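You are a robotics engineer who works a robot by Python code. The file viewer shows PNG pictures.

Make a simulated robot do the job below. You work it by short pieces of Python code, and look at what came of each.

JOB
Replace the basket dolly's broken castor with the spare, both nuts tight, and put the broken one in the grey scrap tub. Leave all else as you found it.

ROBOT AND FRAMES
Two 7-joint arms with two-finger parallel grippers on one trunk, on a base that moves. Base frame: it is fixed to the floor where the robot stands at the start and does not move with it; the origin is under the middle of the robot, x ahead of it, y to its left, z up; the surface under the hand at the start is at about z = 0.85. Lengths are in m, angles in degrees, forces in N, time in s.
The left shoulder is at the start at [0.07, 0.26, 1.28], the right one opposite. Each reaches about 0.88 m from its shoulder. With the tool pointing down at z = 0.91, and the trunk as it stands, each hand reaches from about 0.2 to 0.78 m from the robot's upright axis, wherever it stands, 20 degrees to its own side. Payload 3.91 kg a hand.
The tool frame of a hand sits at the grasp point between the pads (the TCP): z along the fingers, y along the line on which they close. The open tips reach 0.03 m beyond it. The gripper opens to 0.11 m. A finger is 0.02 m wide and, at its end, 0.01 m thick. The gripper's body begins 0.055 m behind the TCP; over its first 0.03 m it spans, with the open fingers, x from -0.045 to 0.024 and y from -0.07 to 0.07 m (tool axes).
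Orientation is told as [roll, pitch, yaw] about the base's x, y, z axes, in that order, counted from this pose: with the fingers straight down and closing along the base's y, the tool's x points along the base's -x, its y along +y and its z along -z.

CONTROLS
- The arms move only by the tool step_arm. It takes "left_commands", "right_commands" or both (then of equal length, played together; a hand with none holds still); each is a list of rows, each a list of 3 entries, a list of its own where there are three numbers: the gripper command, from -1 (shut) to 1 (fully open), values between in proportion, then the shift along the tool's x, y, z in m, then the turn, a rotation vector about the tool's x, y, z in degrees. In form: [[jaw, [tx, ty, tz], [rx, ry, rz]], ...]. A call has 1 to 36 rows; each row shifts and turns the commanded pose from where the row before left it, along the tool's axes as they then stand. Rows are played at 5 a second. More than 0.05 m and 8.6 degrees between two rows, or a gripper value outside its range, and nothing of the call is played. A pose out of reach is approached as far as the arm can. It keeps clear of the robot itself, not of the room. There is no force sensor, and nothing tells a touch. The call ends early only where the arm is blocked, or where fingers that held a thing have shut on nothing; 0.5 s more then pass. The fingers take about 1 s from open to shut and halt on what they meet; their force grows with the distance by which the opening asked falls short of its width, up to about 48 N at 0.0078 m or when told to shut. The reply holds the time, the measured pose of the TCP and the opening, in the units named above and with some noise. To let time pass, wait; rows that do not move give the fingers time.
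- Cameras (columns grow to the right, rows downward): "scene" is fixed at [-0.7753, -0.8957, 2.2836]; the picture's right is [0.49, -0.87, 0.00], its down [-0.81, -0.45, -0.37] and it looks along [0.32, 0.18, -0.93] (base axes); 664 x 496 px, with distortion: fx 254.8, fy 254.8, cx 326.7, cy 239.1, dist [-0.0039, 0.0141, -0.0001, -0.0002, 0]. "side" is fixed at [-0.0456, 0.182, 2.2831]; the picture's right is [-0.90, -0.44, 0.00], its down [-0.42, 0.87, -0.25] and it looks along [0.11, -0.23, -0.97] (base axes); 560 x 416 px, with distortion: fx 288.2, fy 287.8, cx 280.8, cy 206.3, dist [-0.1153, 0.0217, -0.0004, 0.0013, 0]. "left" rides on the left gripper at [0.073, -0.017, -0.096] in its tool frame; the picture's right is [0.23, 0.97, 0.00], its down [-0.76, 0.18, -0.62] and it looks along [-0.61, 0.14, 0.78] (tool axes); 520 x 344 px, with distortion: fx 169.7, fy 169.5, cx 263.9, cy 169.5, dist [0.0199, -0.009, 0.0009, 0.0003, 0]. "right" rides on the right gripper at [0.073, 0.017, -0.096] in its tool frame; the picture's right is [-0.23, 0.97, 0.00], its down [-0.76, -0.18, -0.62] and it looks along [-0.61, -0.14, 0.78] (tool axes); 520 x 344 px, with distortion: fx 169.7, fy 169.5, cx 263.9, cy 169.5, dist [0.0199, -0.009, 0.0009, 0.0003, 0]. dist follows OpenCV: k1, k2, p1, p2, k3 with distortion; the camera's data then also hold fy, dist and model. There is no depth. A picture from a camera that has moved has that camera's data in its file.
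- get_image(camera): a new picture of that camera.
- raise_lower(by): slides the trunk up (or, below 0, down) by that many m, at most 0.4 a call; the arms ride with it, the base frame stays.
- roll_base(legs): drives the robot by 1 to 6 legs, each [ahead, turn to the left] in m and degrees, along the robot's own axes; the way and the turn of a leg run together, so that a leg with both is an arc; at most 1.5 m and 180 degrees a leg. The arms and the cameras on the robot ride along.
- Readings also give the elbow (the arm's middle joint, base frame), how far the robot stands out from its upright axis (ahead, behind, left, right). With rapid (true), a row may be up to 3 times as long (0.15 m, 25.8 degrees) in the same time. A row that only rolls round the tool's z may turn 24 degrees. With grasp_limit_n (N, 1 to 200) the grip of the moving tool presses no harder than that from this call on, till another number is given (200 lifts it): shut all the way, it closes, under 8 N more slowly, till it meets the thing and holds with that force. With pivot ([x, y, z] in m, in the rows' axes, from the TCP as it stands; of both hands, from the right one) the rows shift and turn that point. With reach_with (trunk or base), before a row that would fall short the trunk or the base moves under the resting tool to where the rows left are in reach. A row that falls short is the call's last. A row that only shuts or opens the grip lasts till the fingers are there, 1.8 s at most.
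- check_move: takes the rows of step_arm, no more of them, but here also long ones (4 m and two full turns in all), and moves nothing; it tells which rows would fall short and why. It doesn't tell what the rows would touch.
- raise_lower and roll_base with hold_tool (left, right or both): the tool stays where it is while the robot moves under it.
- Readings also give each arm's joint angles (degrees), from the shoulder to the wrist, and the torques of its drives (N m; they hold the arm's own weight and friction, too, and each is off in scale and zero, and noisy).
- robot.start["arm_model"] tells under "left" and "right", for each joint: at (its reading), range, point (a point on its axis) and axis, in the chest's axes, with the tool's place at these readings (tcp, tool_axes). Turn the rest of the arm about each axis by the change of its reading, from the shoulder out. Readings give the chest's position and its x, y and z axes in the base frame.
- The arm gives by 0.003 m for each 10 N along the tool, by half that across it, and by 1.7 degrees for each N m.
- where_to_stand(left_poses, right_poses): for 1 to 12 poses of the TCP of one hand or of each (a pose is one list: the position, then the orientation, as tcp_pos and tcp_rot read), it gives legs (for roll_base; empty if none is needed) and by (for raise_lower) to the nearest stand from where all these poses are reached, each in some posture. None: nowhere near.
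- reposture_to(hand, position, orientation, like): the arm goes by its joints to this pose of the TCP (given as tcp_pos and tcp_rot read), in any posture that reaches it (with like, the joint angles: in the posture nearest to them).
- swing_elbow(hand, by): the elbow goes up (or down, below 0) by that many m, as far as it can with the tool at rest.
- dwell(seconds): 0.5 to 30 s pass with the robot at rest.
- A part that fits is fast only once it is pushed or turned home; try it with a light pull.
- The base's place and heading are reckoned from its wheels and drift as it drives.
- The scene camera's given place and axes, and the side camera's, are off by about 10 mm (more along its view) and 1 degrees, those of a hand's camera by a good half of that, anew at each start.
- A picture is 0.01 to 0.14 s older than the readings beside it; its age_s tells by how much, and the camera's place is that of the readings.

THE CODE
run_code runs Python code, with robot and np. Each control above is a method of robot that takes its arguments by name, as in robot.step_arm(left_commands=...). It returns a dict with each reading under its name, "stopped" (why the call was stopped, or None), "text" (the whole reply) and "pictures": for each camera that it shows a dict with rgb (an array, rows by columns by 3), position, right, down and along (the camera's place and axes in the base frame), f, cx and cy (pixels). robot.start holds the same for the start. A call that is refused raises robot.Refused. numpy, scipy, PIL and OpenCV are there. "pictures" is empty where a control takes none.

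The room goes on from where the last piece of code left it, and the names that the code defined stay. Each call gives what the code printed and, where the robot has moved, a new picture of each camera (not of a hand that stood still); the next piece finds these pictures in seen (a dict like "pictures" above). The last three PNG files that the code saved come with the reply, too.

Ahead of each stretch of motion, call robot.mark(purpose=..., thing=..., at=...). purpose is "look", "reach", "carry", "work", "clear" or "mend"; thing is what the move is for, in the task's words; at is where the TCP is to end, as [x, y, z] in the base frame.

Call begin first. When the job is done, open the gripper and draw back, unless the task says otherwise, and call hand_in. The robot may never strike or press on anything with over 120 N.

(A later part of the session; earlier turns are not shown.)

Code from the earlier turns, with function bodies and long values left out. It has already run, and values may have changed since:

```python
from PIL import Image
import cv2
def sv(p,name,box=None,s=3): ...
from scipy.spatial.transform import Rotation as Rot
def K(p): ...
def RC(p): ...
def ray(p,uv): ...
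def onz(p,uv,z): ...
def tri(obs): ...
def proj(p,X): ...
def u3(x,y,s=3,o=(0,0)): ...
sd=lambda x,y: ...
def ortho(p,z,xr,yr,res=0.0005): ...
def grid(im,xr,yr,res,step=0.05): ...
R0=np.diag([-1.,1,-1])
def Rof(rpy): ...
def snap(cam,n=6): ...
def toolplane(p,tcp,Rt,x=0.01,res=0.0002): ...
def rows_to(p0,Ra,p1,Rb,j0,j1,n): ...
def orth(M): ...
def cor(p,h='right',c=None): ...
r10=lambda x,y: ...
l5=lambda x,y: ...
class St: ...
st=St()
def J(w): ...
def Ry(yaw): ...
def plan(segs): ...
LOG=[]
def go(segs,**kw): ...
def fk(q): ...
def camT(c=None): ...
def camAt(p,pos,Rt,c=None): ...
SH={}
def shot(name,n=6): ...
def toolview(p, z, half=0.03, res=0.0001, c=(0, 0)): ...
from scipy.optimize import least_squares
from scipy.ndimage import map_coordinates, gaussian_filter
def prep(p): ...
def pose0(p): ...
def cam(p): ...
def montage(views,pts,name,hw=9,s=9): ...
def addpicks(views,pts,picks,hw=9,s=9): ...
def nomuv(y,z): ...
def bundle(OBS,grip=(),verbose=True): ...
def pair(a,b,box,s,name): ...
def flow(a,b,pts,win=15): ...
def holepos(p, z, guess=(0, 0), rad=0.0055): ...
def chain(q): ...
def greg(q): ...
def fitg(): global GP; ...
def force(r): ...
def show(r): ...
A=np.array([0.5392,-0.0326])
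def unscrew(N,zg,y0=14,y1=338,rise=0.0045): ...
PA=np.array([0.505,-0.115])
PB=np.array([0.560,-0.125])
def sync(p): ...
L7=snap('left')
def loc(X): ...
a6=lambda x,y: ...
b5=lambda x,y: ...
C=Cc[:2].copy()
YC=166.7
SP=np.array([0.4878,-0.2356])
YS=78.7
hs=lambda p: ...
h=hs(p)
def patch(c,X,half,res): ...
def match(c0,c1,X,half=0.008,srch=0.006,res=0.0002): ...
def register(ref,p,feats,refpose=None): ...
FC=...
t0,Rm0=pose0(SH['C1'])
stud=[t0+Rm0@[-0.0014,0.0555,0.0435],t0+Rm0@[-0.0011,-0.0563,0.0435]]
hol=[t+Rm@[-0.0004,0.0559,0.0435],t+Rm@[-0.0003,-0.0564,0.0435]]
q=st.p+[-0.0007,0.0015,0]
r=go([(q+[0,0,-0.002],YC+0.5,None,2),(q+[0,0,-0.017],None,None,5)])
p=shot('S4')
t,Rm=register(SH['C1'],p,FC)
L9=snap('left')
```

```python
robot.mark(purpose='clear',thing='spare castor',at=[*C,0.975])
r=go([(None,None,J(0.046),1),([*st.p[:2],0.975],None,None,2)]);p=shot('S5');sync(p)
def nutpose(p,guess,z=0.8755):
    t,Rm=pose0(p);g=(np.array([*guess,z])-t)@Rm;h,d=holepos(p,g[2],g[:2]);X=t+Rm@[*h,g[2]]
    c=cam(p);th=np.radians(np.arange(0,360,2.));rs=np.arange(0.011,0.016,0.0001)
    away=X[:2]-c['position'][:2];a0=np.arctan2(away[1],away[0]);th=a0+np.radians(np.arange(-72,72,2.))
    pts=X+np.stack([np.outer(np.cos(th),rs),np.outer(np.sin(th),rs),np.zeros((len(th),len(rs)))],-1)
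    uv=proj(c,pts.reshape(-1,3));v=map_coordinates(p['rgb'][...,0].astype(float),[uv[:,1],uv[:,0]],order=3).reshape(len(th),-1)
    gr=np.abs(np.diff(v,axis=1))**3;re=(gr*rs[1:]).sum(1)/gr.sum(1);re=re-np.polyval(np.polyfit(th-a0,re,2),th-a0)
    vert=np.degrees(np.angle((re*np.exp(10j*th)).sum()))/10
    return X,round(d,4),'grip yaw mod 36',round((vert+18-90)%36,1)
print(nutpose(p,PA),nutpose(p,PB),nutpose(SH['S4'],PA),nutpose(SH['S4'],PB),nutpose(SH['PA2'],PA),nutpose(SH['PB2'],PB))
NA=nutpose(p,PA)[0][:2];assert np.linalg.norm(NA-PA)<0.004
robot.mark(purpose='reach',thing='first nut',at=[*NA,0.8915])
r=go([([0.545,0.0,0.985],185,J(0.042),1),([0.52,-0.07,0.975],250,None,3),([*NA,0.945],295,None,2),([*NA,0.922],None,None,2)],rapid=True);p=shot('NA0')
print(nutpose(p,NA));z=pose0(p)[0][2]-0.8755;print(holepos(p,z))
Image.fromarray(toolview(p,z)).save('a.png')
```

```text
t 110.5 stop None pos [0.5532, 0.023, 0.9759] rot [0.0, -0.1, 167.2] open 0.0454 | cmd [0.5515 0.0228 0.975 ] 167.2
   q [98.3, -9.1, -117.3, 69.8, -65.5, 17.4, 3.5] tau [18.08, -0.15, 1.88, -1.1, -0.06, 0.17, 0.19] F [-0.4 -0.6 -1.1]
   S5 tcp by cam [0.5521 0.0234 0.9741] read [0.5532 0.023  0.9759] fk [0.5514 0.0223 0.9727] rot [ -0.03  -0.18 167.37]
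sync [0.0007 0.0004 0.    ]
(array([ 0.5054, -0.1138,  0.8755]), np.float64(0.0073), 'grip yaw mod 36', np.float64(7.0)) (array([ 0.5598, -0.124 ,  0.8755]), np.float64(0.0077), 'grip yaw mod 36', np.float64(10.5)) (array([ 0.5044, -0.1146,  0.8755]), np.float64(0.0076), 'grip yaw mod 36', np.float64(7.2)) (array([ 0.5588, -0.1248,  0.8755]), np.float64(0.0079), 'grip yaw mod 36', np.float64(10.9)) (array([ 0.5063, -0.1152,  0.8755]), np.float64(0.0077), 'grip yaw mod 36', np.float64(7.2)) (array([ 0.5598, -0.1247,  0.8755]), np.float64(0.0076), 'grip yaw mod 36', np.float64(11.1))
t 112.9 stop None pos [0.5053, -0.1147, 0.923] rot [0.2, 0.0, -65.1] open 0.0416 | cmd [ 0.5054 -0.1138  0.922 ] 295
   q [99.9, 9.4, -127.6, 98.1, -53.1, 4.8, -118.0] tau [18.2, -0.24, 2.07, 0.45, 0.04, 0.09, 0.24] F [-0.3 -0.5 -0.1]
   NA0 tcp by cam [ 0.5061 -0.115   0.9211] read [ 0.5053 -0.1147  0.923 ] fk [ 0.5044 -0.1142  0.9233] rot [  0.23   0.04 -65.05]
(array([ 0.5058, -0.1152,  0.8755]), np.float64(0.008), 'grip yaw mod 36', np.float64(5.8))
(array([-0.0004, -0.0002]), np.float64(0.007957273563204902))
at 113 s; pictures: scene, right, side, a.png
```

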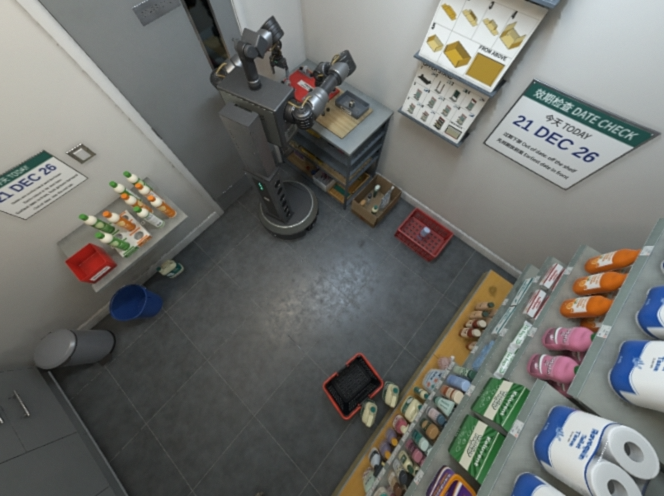

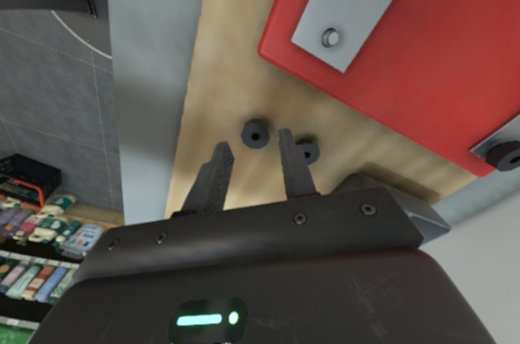

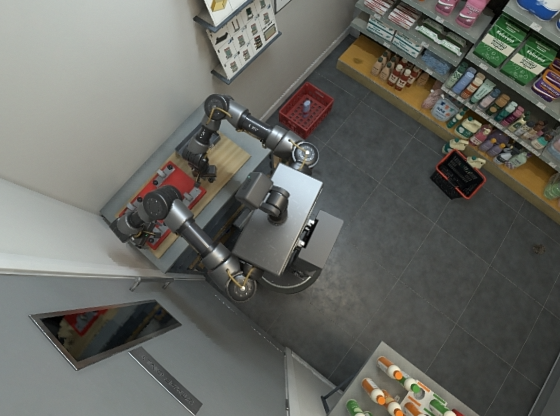

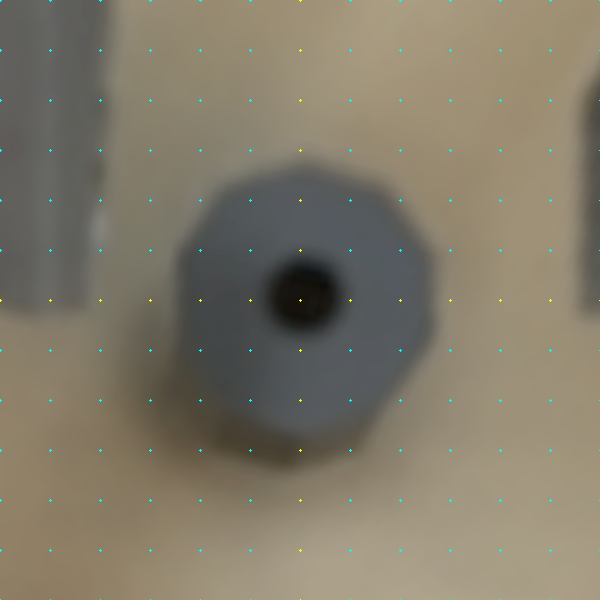

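```python
sync(p);NA=st.p[:2]+[0.0001,-0.0003]
r=go([([*NA,0.8917],None,J(0.036),3),(None,None,-1,1)]);p=shot('NA1');print(holepos(p,0.016))
assert abs(r['right_opening']-0.0265)<0.0015
robot.mark(purpose='carry',thing='first nut, onto its stud',at=[*A,0.917])
r=go([([*NA,0.912],None,None,1),([0.509,-0.106,0.931],303,None,1),([0.537,-0.038,0.934],333,None,4),([*A,0.925],338,None,1)]);p=shot('NA2');print(holepos(p,0.016))
FA=[((212,106),0.876),((349,175),0.8775),((410,170),0.8775),((455,158),0.8775),((480,150),0.8775),((236,165),0.876)]
pair(SH['As5'],p,(120,30,520,230),3,'a.png')
```

```text
sync [-0.0001 -0.0011  0.    ]
t 114.6 stop None pos [0.5064, -0.1162, 0.8928] rot [0.1, 0.0, -65.1] open 0.0265 | cmd [ 0.5054 -0.1152  0.8917] 295
   q [96.5, 8.7, -128.9, 95.1, -51.7, 3.2, -119.7] tau [17.21, -1.05, 1.98, 0.21, 0.08, 0.1, 0.25] F [-0.2 -0.2 -2. ]
   NA1 tcp by cam [ 0.5073 -0.1152  0.8932] read [ 0.5064 -0.1162  0.8928] fk [ 0.506  -0.1152  0.8945] rot [  0.21  -0.01 -65.05]
(array([0.0017, 0.0005]), np.float64(0.007815196796047159))
t 117.2 stop None pos [0.5391, -0.0321, 0.9267] rot [0.0, 0.0, -22.3] open 0.0265 | cmd [ 0.5392 -0.0326  0.925 ] 338
   q [101.0, -5.0, -132.1, 82.1, -48.3, 16.3, -158.6] tau [17.98, -0.11, 1.53, -1.52, 0.12, 0.17, 0.22] F [-0.1 -0.1 -1.6]
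   NA2 tcp by cam [ 0.5399 -0.0317  0.9254] read [ 0.5391 -0.0321  0.9267] fk [ 0.5393 -0.0321  0.9275] rot [ -0.01   0.05 -22.25]
(array([0.0016, 0.0002]), np.float64(0.007653039857325813))
at 117 s; pictures: scene, right, side, a.png
```

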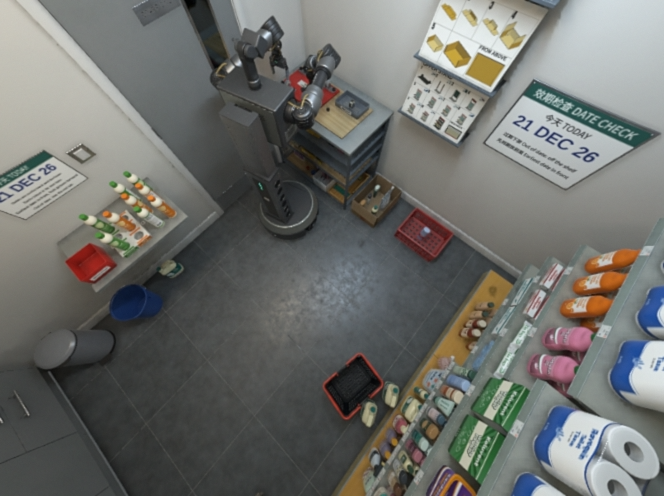

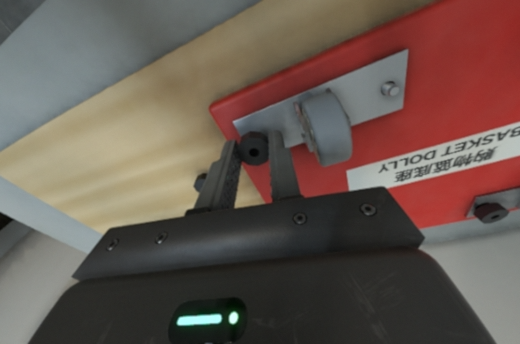

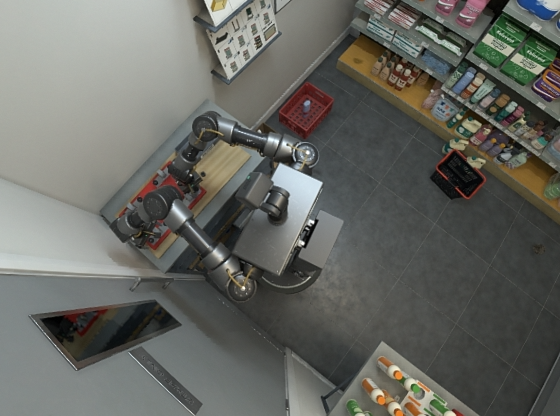

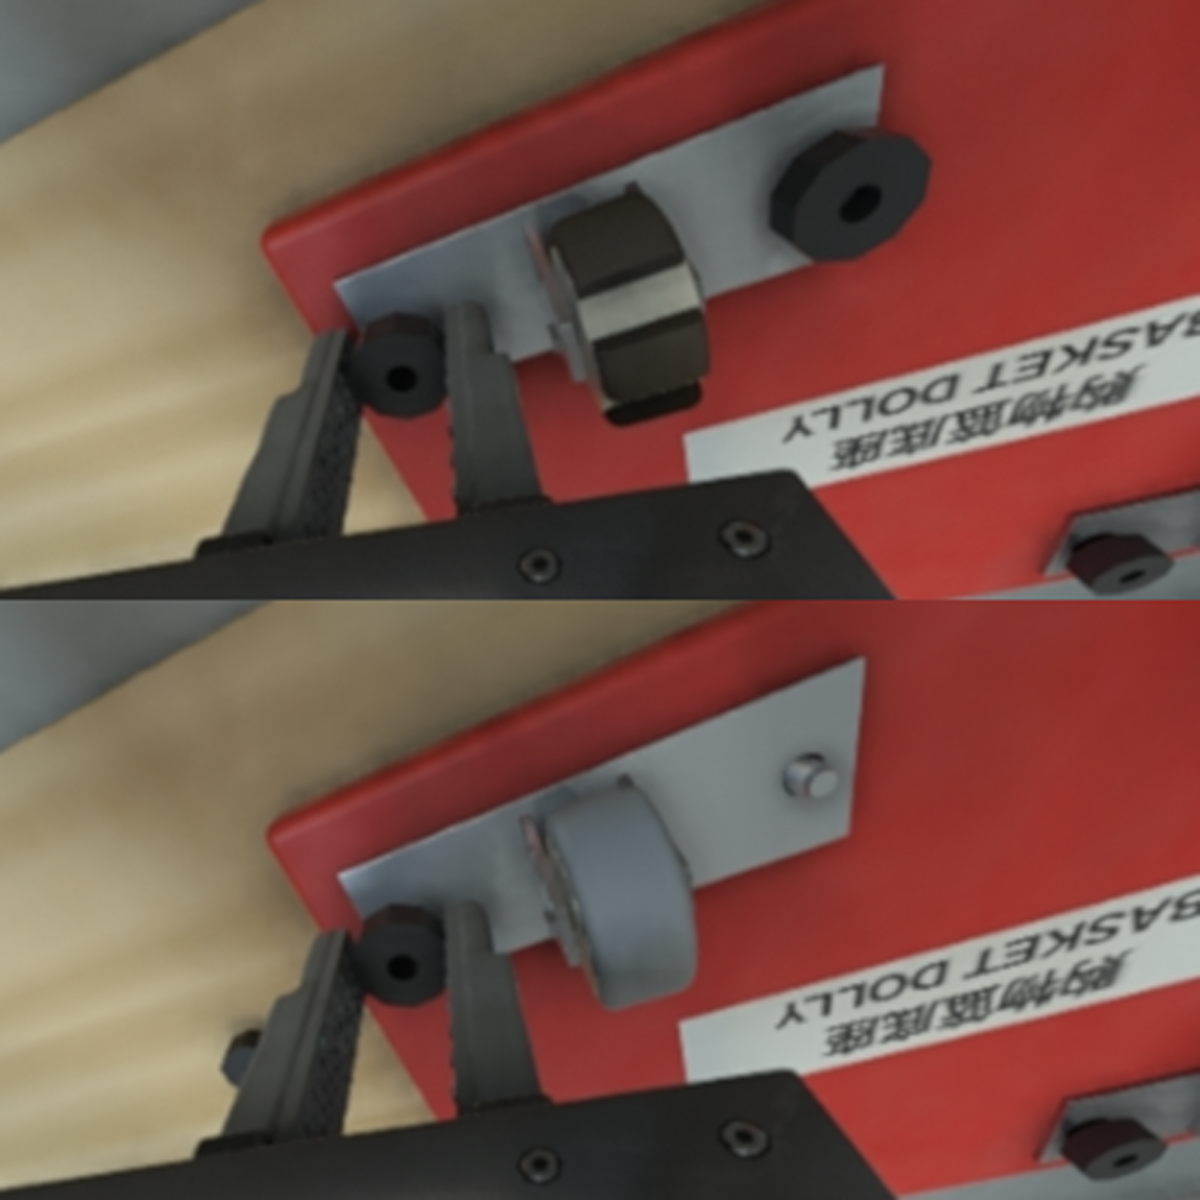

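```python
FA=[((210,111),0.876),((352,177),0.8775),((392,169),0.8775),((420,170),0.8775),((460,160),0.8775),((485,152),0.8775)]
def offs(ref,zn_ref,p,zt,feats):
    t0,Rm0=pose0(ref);zz=t0[2]-zn_ref;h0=holepos(ref,zz)[0];s=t0+Rm0@[*h0,zz]
    t,Rm=register(ref,p,feats);h=holepos(p,zt)[0];n=t+Rm@[*h,zt];print('stud',s,'nut',n,'tcp',t,'d',s-n);return s-n
d1=offs(SH['As4'],0.8973+0.0035,p,0.0175,FA)
d2=offs(SH['A10'],0.8973+0.0026,p,0.0175,FA)
```

```text
scores [1.0, 1.0, 1.0, 0.99, 0.99, 0.99] res px [-0.01  0.02  0.02  0.01  0.   -0.04 -0.02  0.01  0.05 -0.06 -0.04  0.05]
stud [ 0.5402 -0.0339  0.9008] nut [ 0.5388 -0.0318  0.9086] tcp [ 0.5395 -0.0319  0.9261] d [ 0.0014 -0.002  -0.0078]
  scores [0.99, 1.0, 1.0, 1.0, 0.99, 0.99] res px [-0.01 -0.01 -0.    0.03  0.04 -0.01 -0.01  0.01  0.04 -0.06 -0.05  0.03]
stud [ 0.5387 -0.0339  0.8999] nut [ 0.5378 -0.0322  0.9079] tcp [ 0.5385 -0.0323  0.9254] d [ 0.0009 -0.0017 -0.008 ]
at 117 s; pictures: none, as the robot has not moved
```

```python
sync(p);q=st.p+[0.0011,-0.0018,0]
r=go([(q+[0,0,-0.001],None,None,2),(q+[0,0,-0.0095],None,None,3)]);p=shot('NA3')
d1=offs(SH['As4'],0.8973+0.0035,p,0.0175,FA)
```

```text
sync [-0.0001  0.0007  0.0011]
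t 118.5 stop None pos [0.5399, -0.033, 0.9201] rot [-0.1, 0.1, -22.2] open 0.0265 | cmd [ 0.5402 -0.0337  0.9166] 338
   q [100.2, -5.1, -132.6, 81.4, -47.9, 16.2, -159.1] tau [14.72, 0.02, -0.16, -1.03, -0.21, -0.03, 0.24] F [ 0.7 -1.2 -9. ]
   NA3 tcp by cam [ 0.5402 -0.0344  0.9201] read [ 0.5399 -0.033   0.9201] fk [ 0.5397 -0.0333  0.9205] rot [  0.01   0.09 -22.26]
  scores [1.0, 1.0, 0.99, 0.99, 0.98, 1.0] res px [ 0.03 -0.02 -0.    0.02 -0.04  0.02 -0.07  0.09  0.04 -0.07  0.03 -0.02]
stud [ 0.5402 -0.0339  0.9008] nut [ 0.539  -0.0329  0.9034] tcp [ 0.5398 -0.0331  0.9209] d [ 0.0012 -0.0009 -0.0026]
at 118 s; pictures: scene, right, side
```

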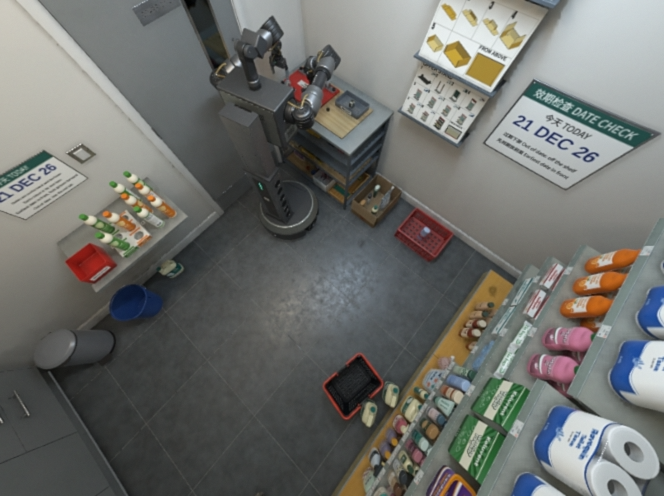

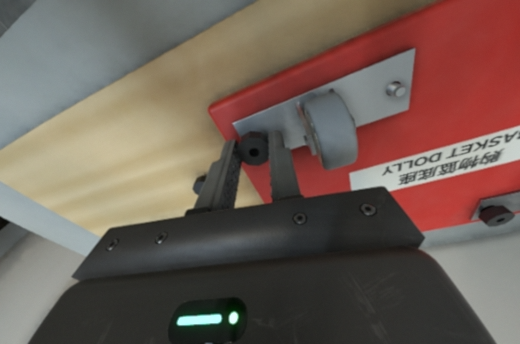

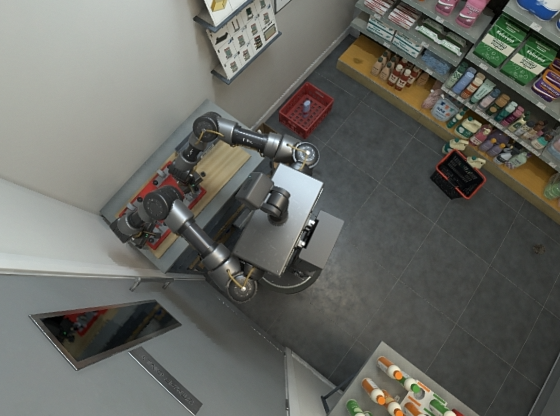

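```python
robot.mark(purpose='work',thing='first nut: screw on and tighten',at=[*A,0.914])
A=np.array([0.5395,-0.0332])
r=go([([*A,0.9168],14,None,14)]);p1=shot('NA4');print(holepos(p1,0.0175))
r=go([([*A,0.9225],None,None,2)]);p=shot('NA5');print(holepos(p,0.0175))
print(flow(p1,p,[(254,153),(248,117),(395,150),(236,86)],11))
pair(p1,p,(120,50,520,230),3,'a.png')
```

```text
t 121.6 stop None pos [0.5393, -0.0323, 0.9198] rot [0.0, 0.1, 14.1] open 0.0265 | cmd [ 0.5395 -0.0332  0.9168] 14
   q [86.5, 1.4, -105.2, 75.2, -74.3, 0.6, 150.1] tau [15.13, -1.09, 1.04, 0.29, -0.54, 0.07, 0.3] F [-0.8 -2.1 -6. ]
   NA4 tcp by cam [ 0.5409 -0.0339  0.919 ] read [ 0.5393 -0.0323  0.9198] fk [ 0.5385 -0.0327  0.919 ] rot [ 0.07  0.01 14.1 ]
(array([ 0.0008, -0.    ]), np.float64(0.007928419535038176))
t 122.4 stop None pos [0.5392, -0.0323, 0.9198] rot [-0.1, 0.1, 14.0] open 0.0265 | cmd [ 0.5395 -0.0332  0.9225] 14
   q [89.2, 0.8, -110.0, 76.9, -70.4, 3.6, 152.7] tau [20.28, -0.74, 2.48, 1.15, -0.43, 0.47, 0.27] F [-2.3 -1.7  4. ]
   NA5 tcp by cam [ 0.5416 -0.0325  0.9192] read [ 0.5392 -0.0323  0.9198] fk [ 0.5379 -0.0333  0.9208] rot [-0.03 -0.02 14.08]
(array([ 0.0007, -0.0001]), np.float64(0.007802152435949207))
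[[-0.02  0.13]
 [-0.06  0.  ]
 [ 0.55 -0.35]
 [-0.11 -0.16]]
at 122 s; pictures: scene, right, side, a.png
```

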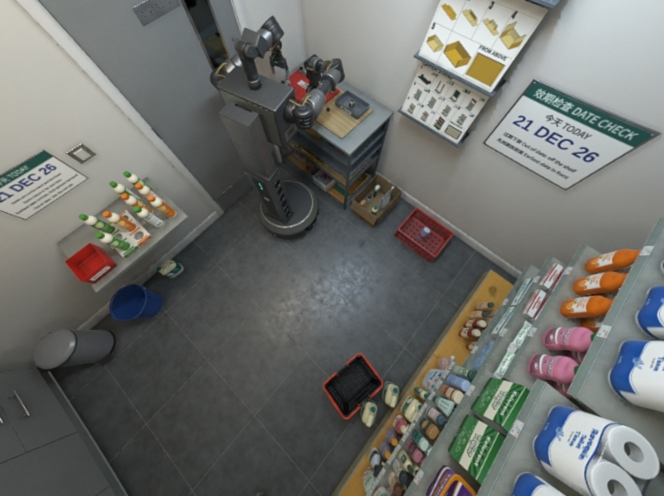

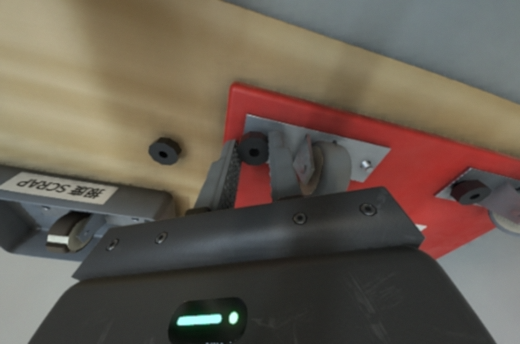

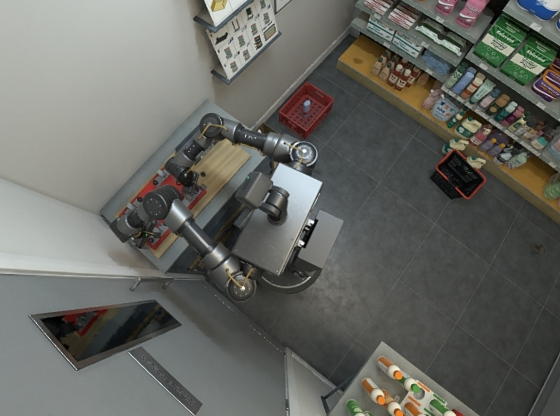

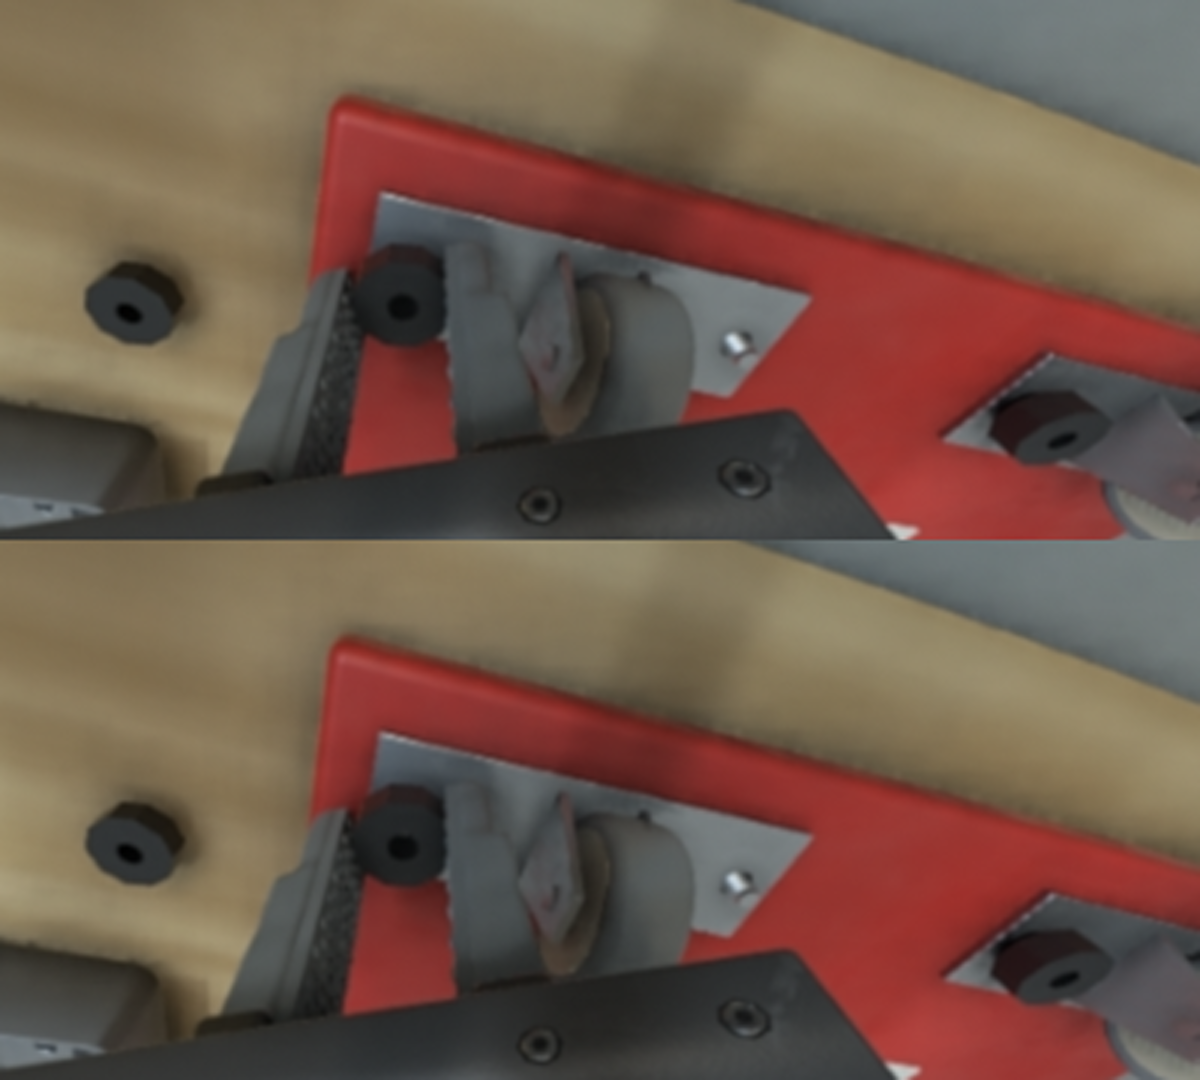

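```python
def rewind(N,zn,name,y1=338,relax=None):
    segs=[([*N,relax],None,None,1)] if relax else []
    r=go(segs+[(None,None,J(0.035),1),([*N,zn+0.0165],y1,None,int(np.ceil(abs(y1-st.yaw)/24)))]);p=shot(name,3);sync(p)
    z=st.p[2]-zn;h,d=holepos(p,z);off=(Ry(st.yaw)@[*h,0])[:2];print('   nut off',off,'dia',round(d,5),'at',st.p[:2]+off);return off
zn=0.9018
for k in range(2):
    off=rewind(A,zn,'TA%d'%k,relax=0.9195 if k==0 else None);assert np.linalg.norm(off)<0.003
    r=go([([*A,zn+0.0165],None,-1,1),(None,None,None,1),([*A,zn+0.0165-0.0013],14,None,14)]);zn-=0.0012
    p=shot('TAe%d'%k,3);print(holepos(p,0.0165))
    if r['right_joint torques'][6]>0.5 or r['stopped']: break
Image.fromarray(np.hstack([toolview(SH['A6'],0.0165),toolview(SH['A9'],0.0145),toolview(p,0.0165)])).save('a.png')
```

```text
t 126.3 stop None pos [0.5376, -0.0345, 0.9168] rot [0.1, 0.0, -21.7] open 0.0352 | cmd [ 0.5395 -0.0332  0.9183] 338
   q [99.9, -5.1, -132.4, 81.5, -48.1, 15.6, -159.4] tau [17.75, 0.0, 1.5, -1.11, -0.03, 0.19, 0.28] F [-0.4 -0.6 -1.7]
   TA0 tcp by cam [ 0.5413 -0.0331  0.9174] read [ 0.5376 -0.0345  0.9168] fk [ 0.5389 -0.0327  0.9185] rot [  0.01  -0.06 -21.87]
sync [-0.0004 -0.0006 -0.0012]
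   nut off [-0.0006  0.    ] dia 0.0078 at [ 0.5384 -0.0338]
t 130.0 stop None pos [0.5372, -0.0344, 0.9172] rot [-0.1, -0.1, 14.0] open 0.0258 | cmd [ 0.5395 -0.0332  0.917 ] 14
   q [87.9, 1.0, -108.0, 75.8, -72.1, 2.2, 151.6] tau [18.6, -0.99, 2.82, 0.25, 0.02, 0.08, 0.21] F [-0.1 -0.4  0.2]
   TAe0 tcp by cam [ 0.54   -0.0337  0.9178] read [ 0.5372 -0.0344  0.9172] fk [ 0.5394 -0.0334  0.9188] rot [-0.04  0.   14.03]
(array([ 0.0005, -0.    ]), np.float64(0.007706920575813361))
t 133.7 stop None pos [0.5393, -0.0326, 0.9179] rot [0.1, -0.2, -21.9] open 0.0353 | cmd [ 0.5395 -0.0332  0.9171] 338
   q [100.9, -6.1, -135.2, 82.0, -44.9, 16.3, -157.6] tau [18.08, 0.5, 1.24, -1.07, 0.08, 0.13, 0.3] F [-0.2 -0.4 -1.7]
   TA1 tcp by cam [ 0.5404 -0.0327  0.9183] read [ 0.5393 -0.0326  0.9179] fk [ 0.5393 -0.0329  0.9165] rot [  0.1   -0.08 -21.81]
sync [-0.      0.0006  0.001 ]
   nut off [-0.0006 -0.0008] dia 0.00784 at [ 0.5389 -0.0334]
t 137.3 stop None pos [0.5391, -0.034, 0.9167] rot [-0.1, 0.0, 13.8] open 0.0262 | cmd [ 0.5395 -0.0332  0.9158] 14
   q [86.9, 1.1, -106.8, 75.1, -73.0, 1.2, 150.9] tau [17.57, -0.92, 2.27, -0.01, 0.16, 0.03, 0.25] F [ 0.4 -0.1 -2.4]
   TAe1 tcp by cam [ 0.5399 -0.0327  0.9149] read [ 0.5391 -0.034   0.9167] fk [ 0.5395 -0.0333  0.9157] rot [-0.15  0.09 13.83]
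(array([ 0.0004, -0.0002]), np.float64(0.007891396969675066))
at 137 s; pictures: scene, right, side, a.png
```

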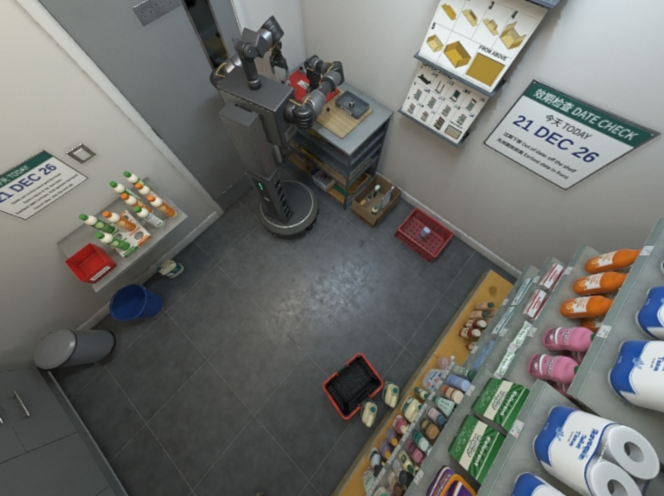

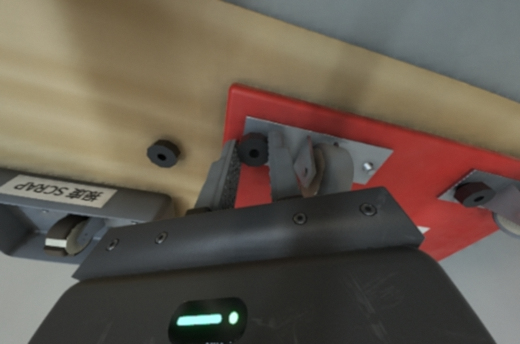

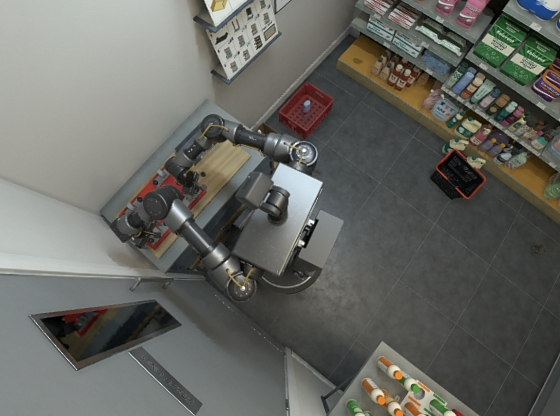

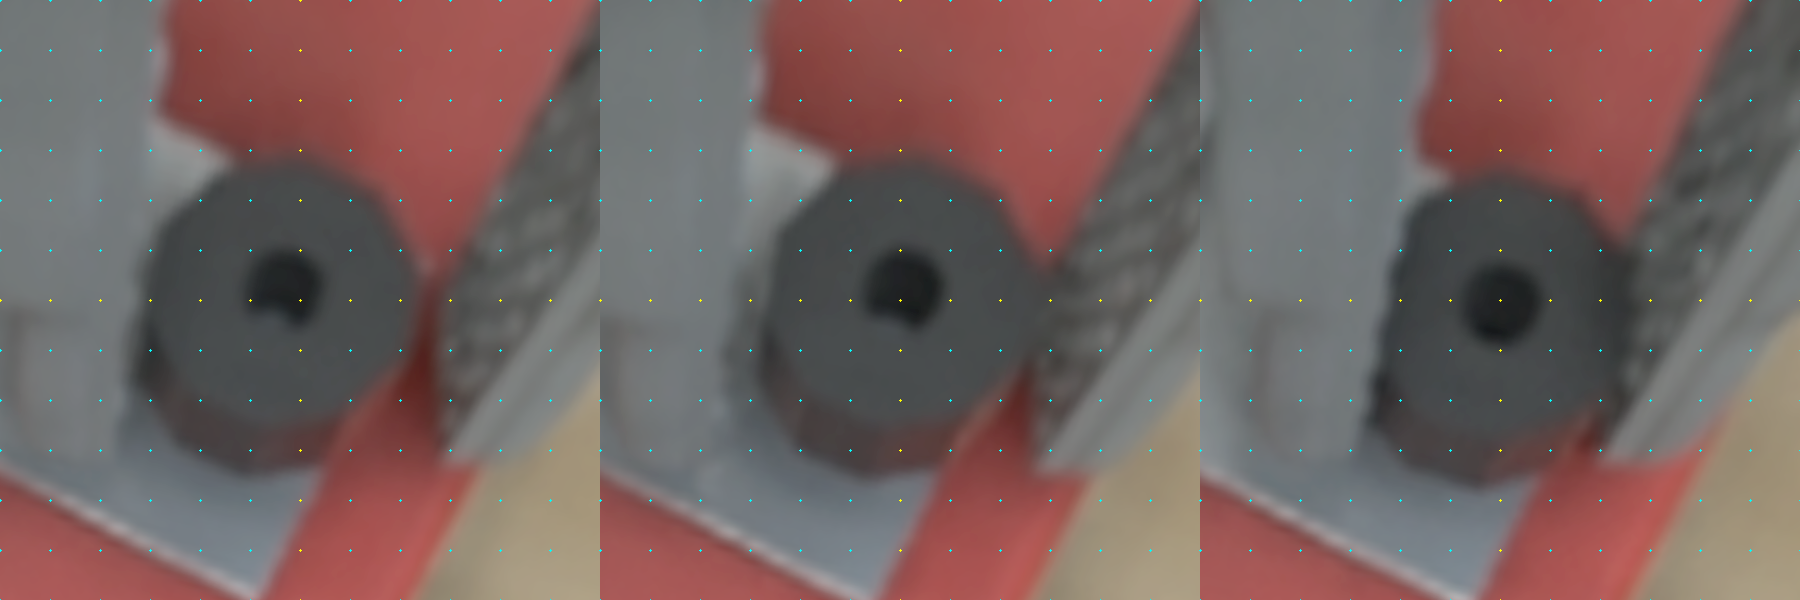

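```python
def nutz(ref,zref,names,feats,zt=0.016):
    t0,Rm0=pose0(ref)
    def hray(p,t,Rm):
        h=holec(p,zt);o=t+Rm@camT()['position'];d=t+Rm@[*h,zt]-o;return o,d
    o,d=hray(ref,t0,Rm0);s=o+d*(zref-o[2])/d[2]
    for n in names:
        t,Rm=register(ref,SH[n],feats);o,d=hray(SH[n],t,Rm);k=(s[:2]-o[:2])@d[:2]/(d[:2]@d[:2]);X=o+k*d
        print(n,'nut top z %.4f'%X[2],'miss',(X-s)[:2],'tcp z %.4f'%t[2])
def holec(p,zt):
    # circle fit to the far half of the bore's rim (not spoiled by the stud)
    g,_=holepos(p,zt);t=camT()
    for it in range(3):
        a0=np.arctan2(g[1]-t['position'][1],g[0]-t['position'][0]);th=a0+np.radians(np.arange(-100,101,5.));rs=np.arange(0.0015,0.0065,0.00005)
        pts=np.stack([g[0]+np.outer(np.cos(th),rs),g[1]+np.outer(np.sin(th),rs),np.full((len(th),len(rs)),zt)],-1)
        uv=proj(t,pts.reshape(-1,3));v=map_coordinates(p['rgb'].astype(float).mean(2),[uv[:,1],uv[:,0]],order=3).reshape(len(th),-1)
        gr=np.clip(np.diff(v,axis=1),0,None)**3;re=(gr*rs[1:]).sum(1)/gr.sum(1)
        k=np.linalg.lstsq(np.stack([np.cos(th),np.sin(th),th*0+1],1),re,rcond=None)[0];g=g+k[:2]
    return g
FA14=[((235,87),0.876),((441,199),0.881),((478,170),0.881),((482,201),0.897),((427,231),0.8775)]
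nutz(SH['A6'],0.8984,['A9','NA4','TAe0','TAe1'],FA14)
nutz(SH['A4'],0.8984,['A7','A10','As4','NA3','TA0','TA1'],FA)
def bore(p,zt=0.016):
    im=toolview(p,zt,0.007,0.00005,holec(p,zt)).astype(float);return np.clip((im-20)*4,0,255).astype(np.uint8)
Image.fromarray(np.vstack([np.hstack([bore(SH[n]) for n in ns]) for ns in(['A1','A6','A9','TAe0','TAe1'],['A4','A7','A10','TA0','TA1'])])).save('a.png')
```

```text
scores [0.99, 0.99, 0.98, 1.0, 0.99] res px [-0.01 -0.    0.36 -0.16 -0.22  0.28  0.2  -0.1  -0.72  0.05]
A9 nut top z 0.8993 miss [-0.     -0.0002] tcp z 0.9133
  scores [0.99, 0.99, 0.98, 0.99, 0.93] res px [ 0.    0.02  0.15 -0.18 -0.23  0.15  0.55 -0.19 -1.28  0.24]
NA4 nut top z 0.9006 miss [-0.     -0.0001] tcp z 0.9201
  scores [1.0, 0.99, 0.99, 0.99, 0.97] res px [ 0.03  0.03 -0.05 -0.08 -0.02 -0.04  0.33 -0.01 -1.07  0.13]
TAe0 nut top z 0.8997 miss [-0.     -0.0002] tcp z 0.9180
  scores [1.0, 0.99, 0.98, 1.0, 0.99] res px [ 0.01  0.    0.09 -0.06 -0.18  0.08  0.49 -0.12 -0.46  0.11]
TAe1 nut top z 0.8988 miss [-0.     -0.0001] tcp z 0.9167
  scores [0.99, 0.98, 1.0, 0.99, 1.0, 1.0] res px [ 0.02 -0.03  0.04  0.37 -0.04 -0.01 -0.04 -0.05 -0.01 -0.01  0.02 -0.05]
A7 nut top z 0.8991 miss [-0. -0.] tcp z 0.9144
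  scores [0.99, 0.99, 1.0, 1.0, 1.0, 1.0] res px [ 0.02 -0.01  0.02  0.21 -0.06 -0.03 -0.03 -0.05  0.   -0.01  0.04 -0.04]
A10 nut top z 0.9003 miss [-0. -0.] tcp z 0.9135
  scores [0.99, 0.98, 1.0, 0.99, 0.99, 1.0] res px [ 0.03 -0.04  0.02  0.36 -0.04  0.01 -0.05 -0.04 -0.   -0.02  0.03 -0.07]
As4 nut top z 0.9012 miss [0.0001 0.0001] tcp z 0.9147
  scores [0.99, 0.93, 1.0, 0.99, 0.99, 0.99] res px [ 0.06 -0.02 -0.12  0.06 -0.01  0.04 -0.04  0.02  0.02 -0.02  0.05 -0.07]
NA3 nut top z 0.9016 miss [-0. -0.] tcp z 0.9199
  scores [0.99, 0.92, 1.0, 0.99, 0.99, 1.0] res px [ 0.01  0.02 -0.17 -0.03  0.08  0.04  0.05 -0.03  0.01  0.03 -0.03 -0.04]
TA0 nut top z 0.9006 miss [-0. -0.] tcp z 0.9165
  scores [0.99, 0.92, 1.0, 0.99, 0.99, 1.0] res px [ 0.03  0.04 -0.19 -0.06  0.04  0.02  0.01 -0.03  0.    0.06  0.04 -0.05]
TA1 nut top z 0.8994 miss [0. 0.] tcp z 0.9174
at 137 s; pictures: a.png
```

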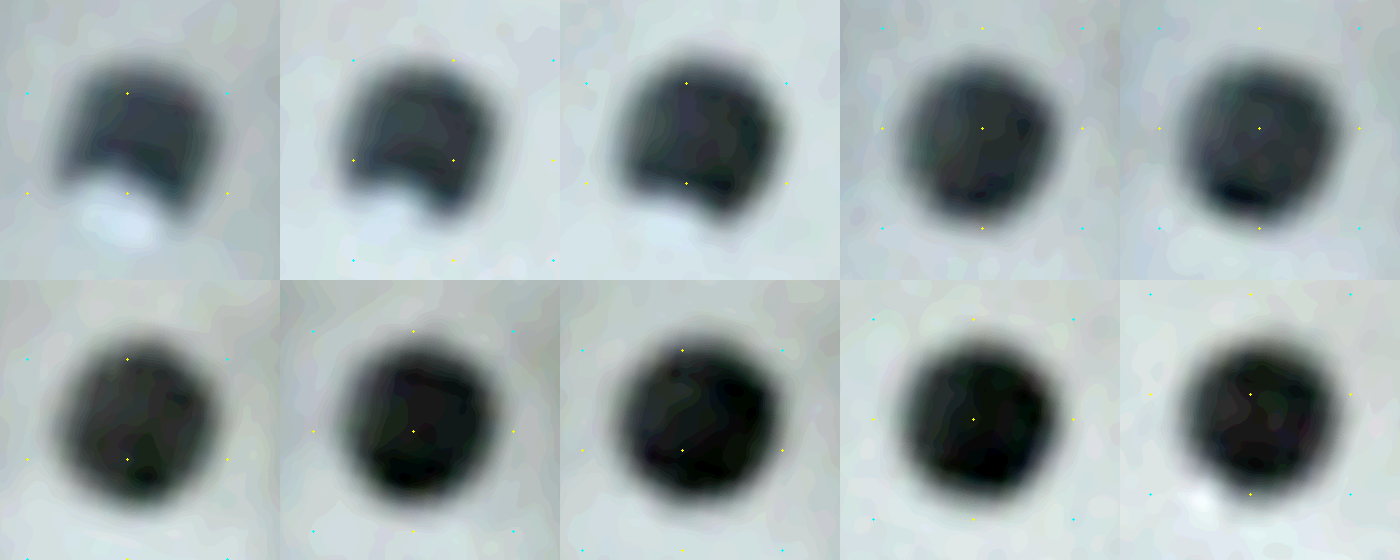

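```python
zn=0.8988;A=np.array([0.5393,-0.0332])
off=rewind(A,zn,'TA2');assert np.linalg.norm(off)<0.003
r=go([([*A,zn+0.016],None,-1,1),(None,None,None,1),([*A,zn+0.015],14,None,14)]);zn-=0.0009
p=shot('TAe2',3);nutz(SH['A6'],0.8984,['TAe2'],FA14)
Lr=snap('left')
if r['right_joint torques'][6]<0.5:
    off=rewind(A,zn,'TA3',y1=266);assert np.linalg.norm(off)<0.003
    r=go([([*A,zn+0.016],None,-1,1),(None,None,None,1),([*A,zn+0.0157],186,None,4)]);p=shot('TA4',3)
    k=0
    while r['right_joint torques'][6]<0.45 and st.yaw>30 and not r['stopped']:
        r=go([(None,st.yaw-15,None,1)]);k+=1
    p=shot('TA5')
Image.fromarray(np.hstack([toolview(SH['TA4'],0.0165),toolview(p,0.0165)])).save('a.png')
Ln=snap('left');print(flow(Lr,Ln,[(98,33),(196,105),(278,142),(338,93)],11))
```

```text
t 141.2 stop None pos [0.5395, -0.0341, 0.9164] rot [0.1, -0.2, -22.0] open 0.035 | cmd [ 0.5393 -0.0332  0.9153] 338
   q [99.9, -5.2, -133.2, 81.6, -47.1, 15.4, -159.0] tau [18.5, 0.05, 1.69, -1.26, 0.08, 0.18, 0.21] F [-0.4 -0.3 -0.4]
   TA2 tcp by cam [ 0.5408 -0.0335  0.9154] read [ 0.5395 -0.0341  0.9164] fk [ 0.5395 -0.0336  0.9157] rot [  0.2    0.   -21.92]
sync [ 0.0004 -0.0006  0.0006]
   nut off [ 0.0002 -0.0006] dia 0.0079 at [ 0.5399 -0.0344]
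t 144.8 stop None pos [0.5397, -0.0335, 0.9143] rot [0.2, -0.1, 13.9] open 0.0262 | cmd [ 0.5393 -0.0332  0.9138] 14
   q [87.6, 1.0, -108.8, 75.7, -71.0, 2.3, 151.7] tau [18.53, -1.6, 3.17, 0.41, 0.73, -0.22, 0.31] F [ 1.6  1.6 -1.5]
   TAe2 tcp by cam [ 0.5398 -0.0331  0.9137] read [ 0.5397 -0.0335  0.9143] fk [ 0.5387 -0.0334  0.9131] rot [ 0.12 -0.08 13.87]
  scores [0.99, 0.99, 0.99, 1.0, 0.97] res px [ 0.01  0.05  0.05 -0.15  0.07 -0.03  0.03 -0.04 -1.2   0.25]
TAe2 nut top z 0.8980 miss [-0.     -0.0002] tcp z 0.9139
t 148.2 stop None pos [0.5385, -0.0321, 0.9143] rot [0.1, -0.2, -93.7] open 0.0344 | cmd [ 0.5393 -0.0332  0.9144] 266
   q [97.6, -3.9, -128.7, 80.5, -52.3, 13.4, -90.0] tau [18.69, 0.02, 1.78, -0.54, 0.01, 0.08, 0.25] F [-0.1 -0.5 -0.5]
   TA3 tcp by cam [ 0.5383 -0.0341  0.9141] read [ 0.5385 -0.0321  0.9143] fk [ 0.5382 -0.033   0.9141] rot [  0.09  -0.19 -93.68]
sync [-0.0013  0.0001 -0.0002]
   nut off [-0.0001  0.0001] dia 0.00808 at [ 0.5379 -0.033 ]
t 149.7 stop None pos [0.5396, -0.0328, 0.9134] rot [-0.1, -0.4, -173.9] open 0.0258 | cmd [ 0.5393 -0.0332  0.9136] 186
   q [89.5, 0.1, -112.4, 76.0, -68.2, 5.0, -19.2] tau [18.53, -1.33, 2.32, -0.71, 0.48, -0.3, 0.31] F [ 2.1  0.7 -2.3]
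   TA4 tcp by cam [ 0.539  -0.0327  0.9137] read [ 0.5396 -0.0328  0.9134] fk [ 0.5396 -0.0328  0.9141] rot [   0.1    -0.25 -173.86]
t 150.5 stop None pos [0.5396, -0.0328, 0.9134] rot [0.1, -0.1, 171.0] open 0.0258 | cmd [ 0.5393 -0.0332  0.9136] 171
   q [88.0, 0.6, -109.5, 75.4, -70.7, 3.0, -5.3] tau [18.27, -1.69, 2.65, -0.51, 0.77, -0.36, 0.27] F [ 2.6  1.6 -3. ]
t 151.2 stop None pos [0.5396, -0.0328, 0.9133] rot [0.2, -0.2, 155.8] open 0.0258 | cmd [ 0.5393 -0.0332  0.9136] 156
   q [88.4, 0.4, -110.5, 75.5, -69.9, 3.7, 10.2] tau [19.86, -1.63, 2.9, -0.44, 0.53, -0.18, 0.31] F [1.7 1.  0.6]
t 151.8 stop None pos [0.5396, -0.0328, 0.9133] rot [0.2, 0.0, 141.0] open 0.0258 | cmd [ 0.5393 -0.0332  0.9136] 141
   q [87.9, 0.6, -109.5, 75.3, -70.8, 3.0, 24.6] tau [19.5, -1.29, 3.42, 0.0, 0.68, -0.28, 0.38] F [2.1 1.4 0.2]
t 152.5 stop None pos [0.5397, -0.0329, 0.9132] rot [0.2, 0.1, 126.2] open 0.0258 | cmd [ 0.5393 -0.0332  0.9136] 126
   q [88.7, 0.4, -110.7, 75.8, -69.7, 3.8, 40.1] tau [18.52, -1.21, 2.63, -0.57, 0.73, -0.35, 0.58] F [ 2.6  1.4 -2.6]
   TA5 tcp by cam [ 0.5392 -0.0335  0.9136] read [ 0.5397 -0.0329  0.9132] fk [ 0.5392 -0.0327  0.9144] rot [  0.12   0.01 126.17]
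[[ 0.05  0.19]
 [ 0.    0.12]
 [-0.26 -0.  ]
 [-0.29  0.04]]
at 152 s; pictures: scene, right, side, a.png
```

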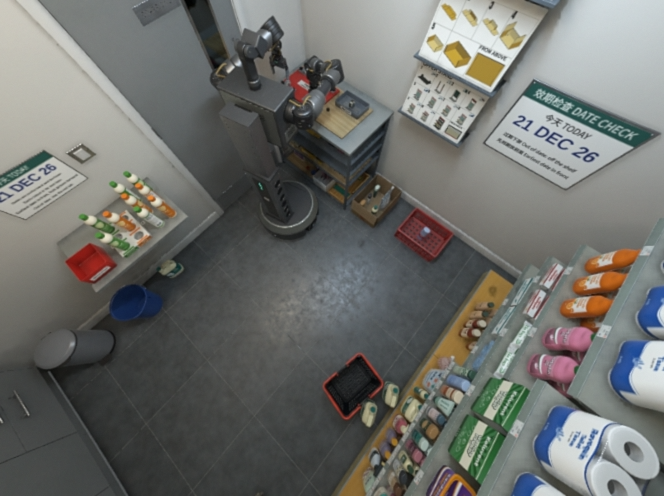

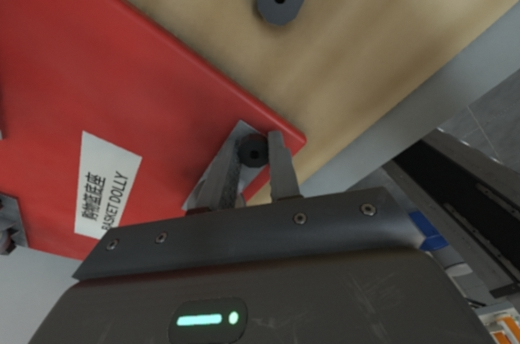

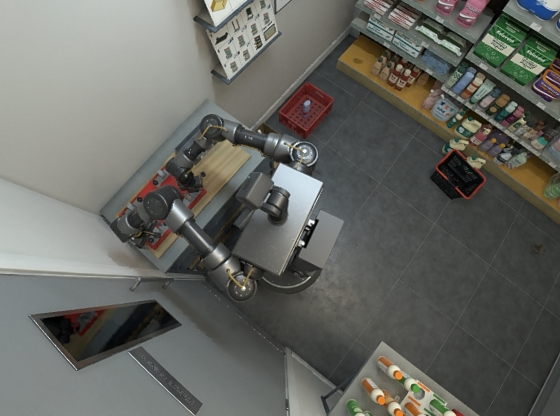

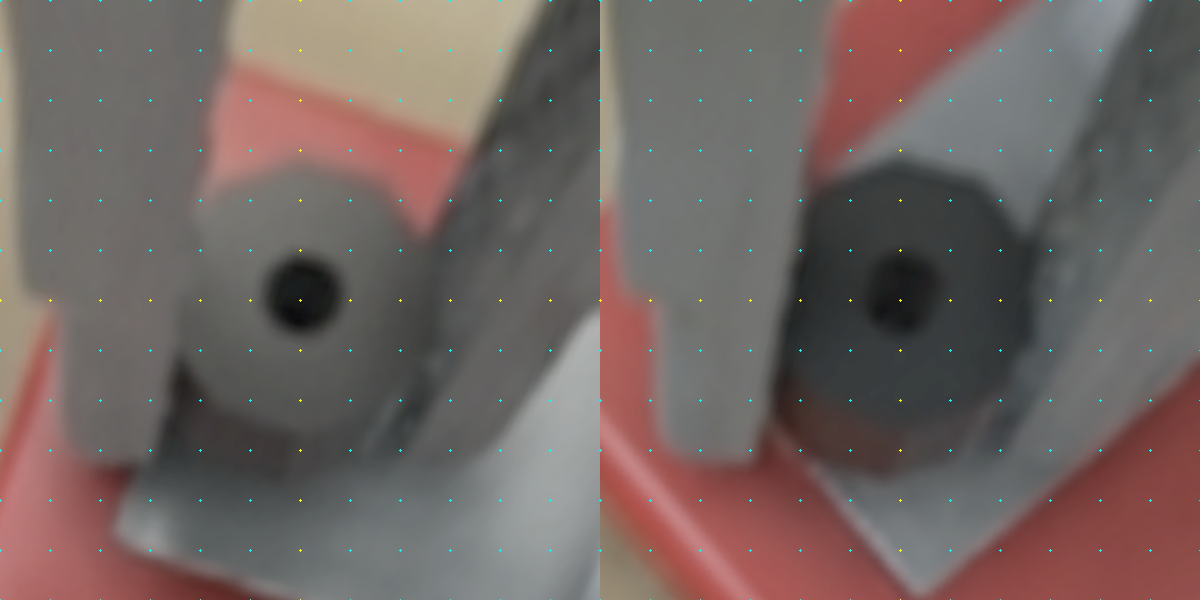

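```python
def gripang(p,zn):
    X,d,_,a=nutpose(p,pose0(p)[0][:2],zn);yaw=Rot.from_matrix(pose0(p)[1]@R0.T).as_euler('xyz',degrees=True)[2];return round((a-yaw+18)%36-18,1)
print(gripang(SH['TA4'],0.8975),gripang(SH['TA5'],0.8975))
ims=[]
for k in range(4):
    r=go([(None,st.yaw-10,None,2)]);p=shot('TA6%d'%k,3);a=gripang(p,0.8975);fl=flow(Lr,snap('left',3),[(196,105),(278,142),(338,93)],11)
    print('   nut angle in grip',a,'dolly',fl.ravel());ims.append(toolview(p,0.0165,0.02))
    if r['right_joint torques'][6]>1.15 or abs(a)>10 or np.abs(fl[1]-fl[2]).max()>1.5: break
Image.fromarray(np.hstack(ims)).save('a.png')
```

```text
3.7 0.6
t 153.2 stop None pos [0.5398, -0.033, 0.9131] rot [0.2, 0.1, 116.7] open 0.0258 | cmd [ 0.5393 -0.0332  0.9136] 116
   q [87.8, 0.7, -108.8, 75.3, -71.4, 2.7, 48.7] tau [18.85, -1.04, 3.33, -0.29, 0.71, -0.16, 0.83] F [ 1.8  1.5 -0.7]
   TA60 tcp by cam [ 0.5406 -0.0329  0.9139] read [ 0.5398 -0.033   0.9131] fk [ 0.5392 -0.033   0.9149] rot [  0.32   0.09 116.67]
   nut angle in grip 2.2 dolly [ 0.17 -0.01  0.1  -0.09 -0.01 -0.23]
t 153.9 stop None pos [0.5403, -0.0341, 0.9145] rot [0.3, 0.2, 106.6] open 0.0266 | cmd [ 0.5393 -0.0332  0.9136] 106
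   q [88.4, 0.4, -110.5, 75.4, -70.0, 3.6, 59.3] tau [19.1, -1.75, 3.54, -0.58, 0.57, -0.18, 0.76] F [1.6 1.3 0.2]
   TA61 tcp by cam [ 0.5393 -0.0342  0.9135] read [ 0.5403 -0.0341  0.9145] fk [ 0.5397 -0.0337  0.913 ] rot [  0.23   0.23 106.63]
   nut angle in grip 14.1 dolly [ 0.29 -0.12  0.15 -0.02 -0.02 -0.18]
at 154 s; pictures: scene, right, side, a.png
```

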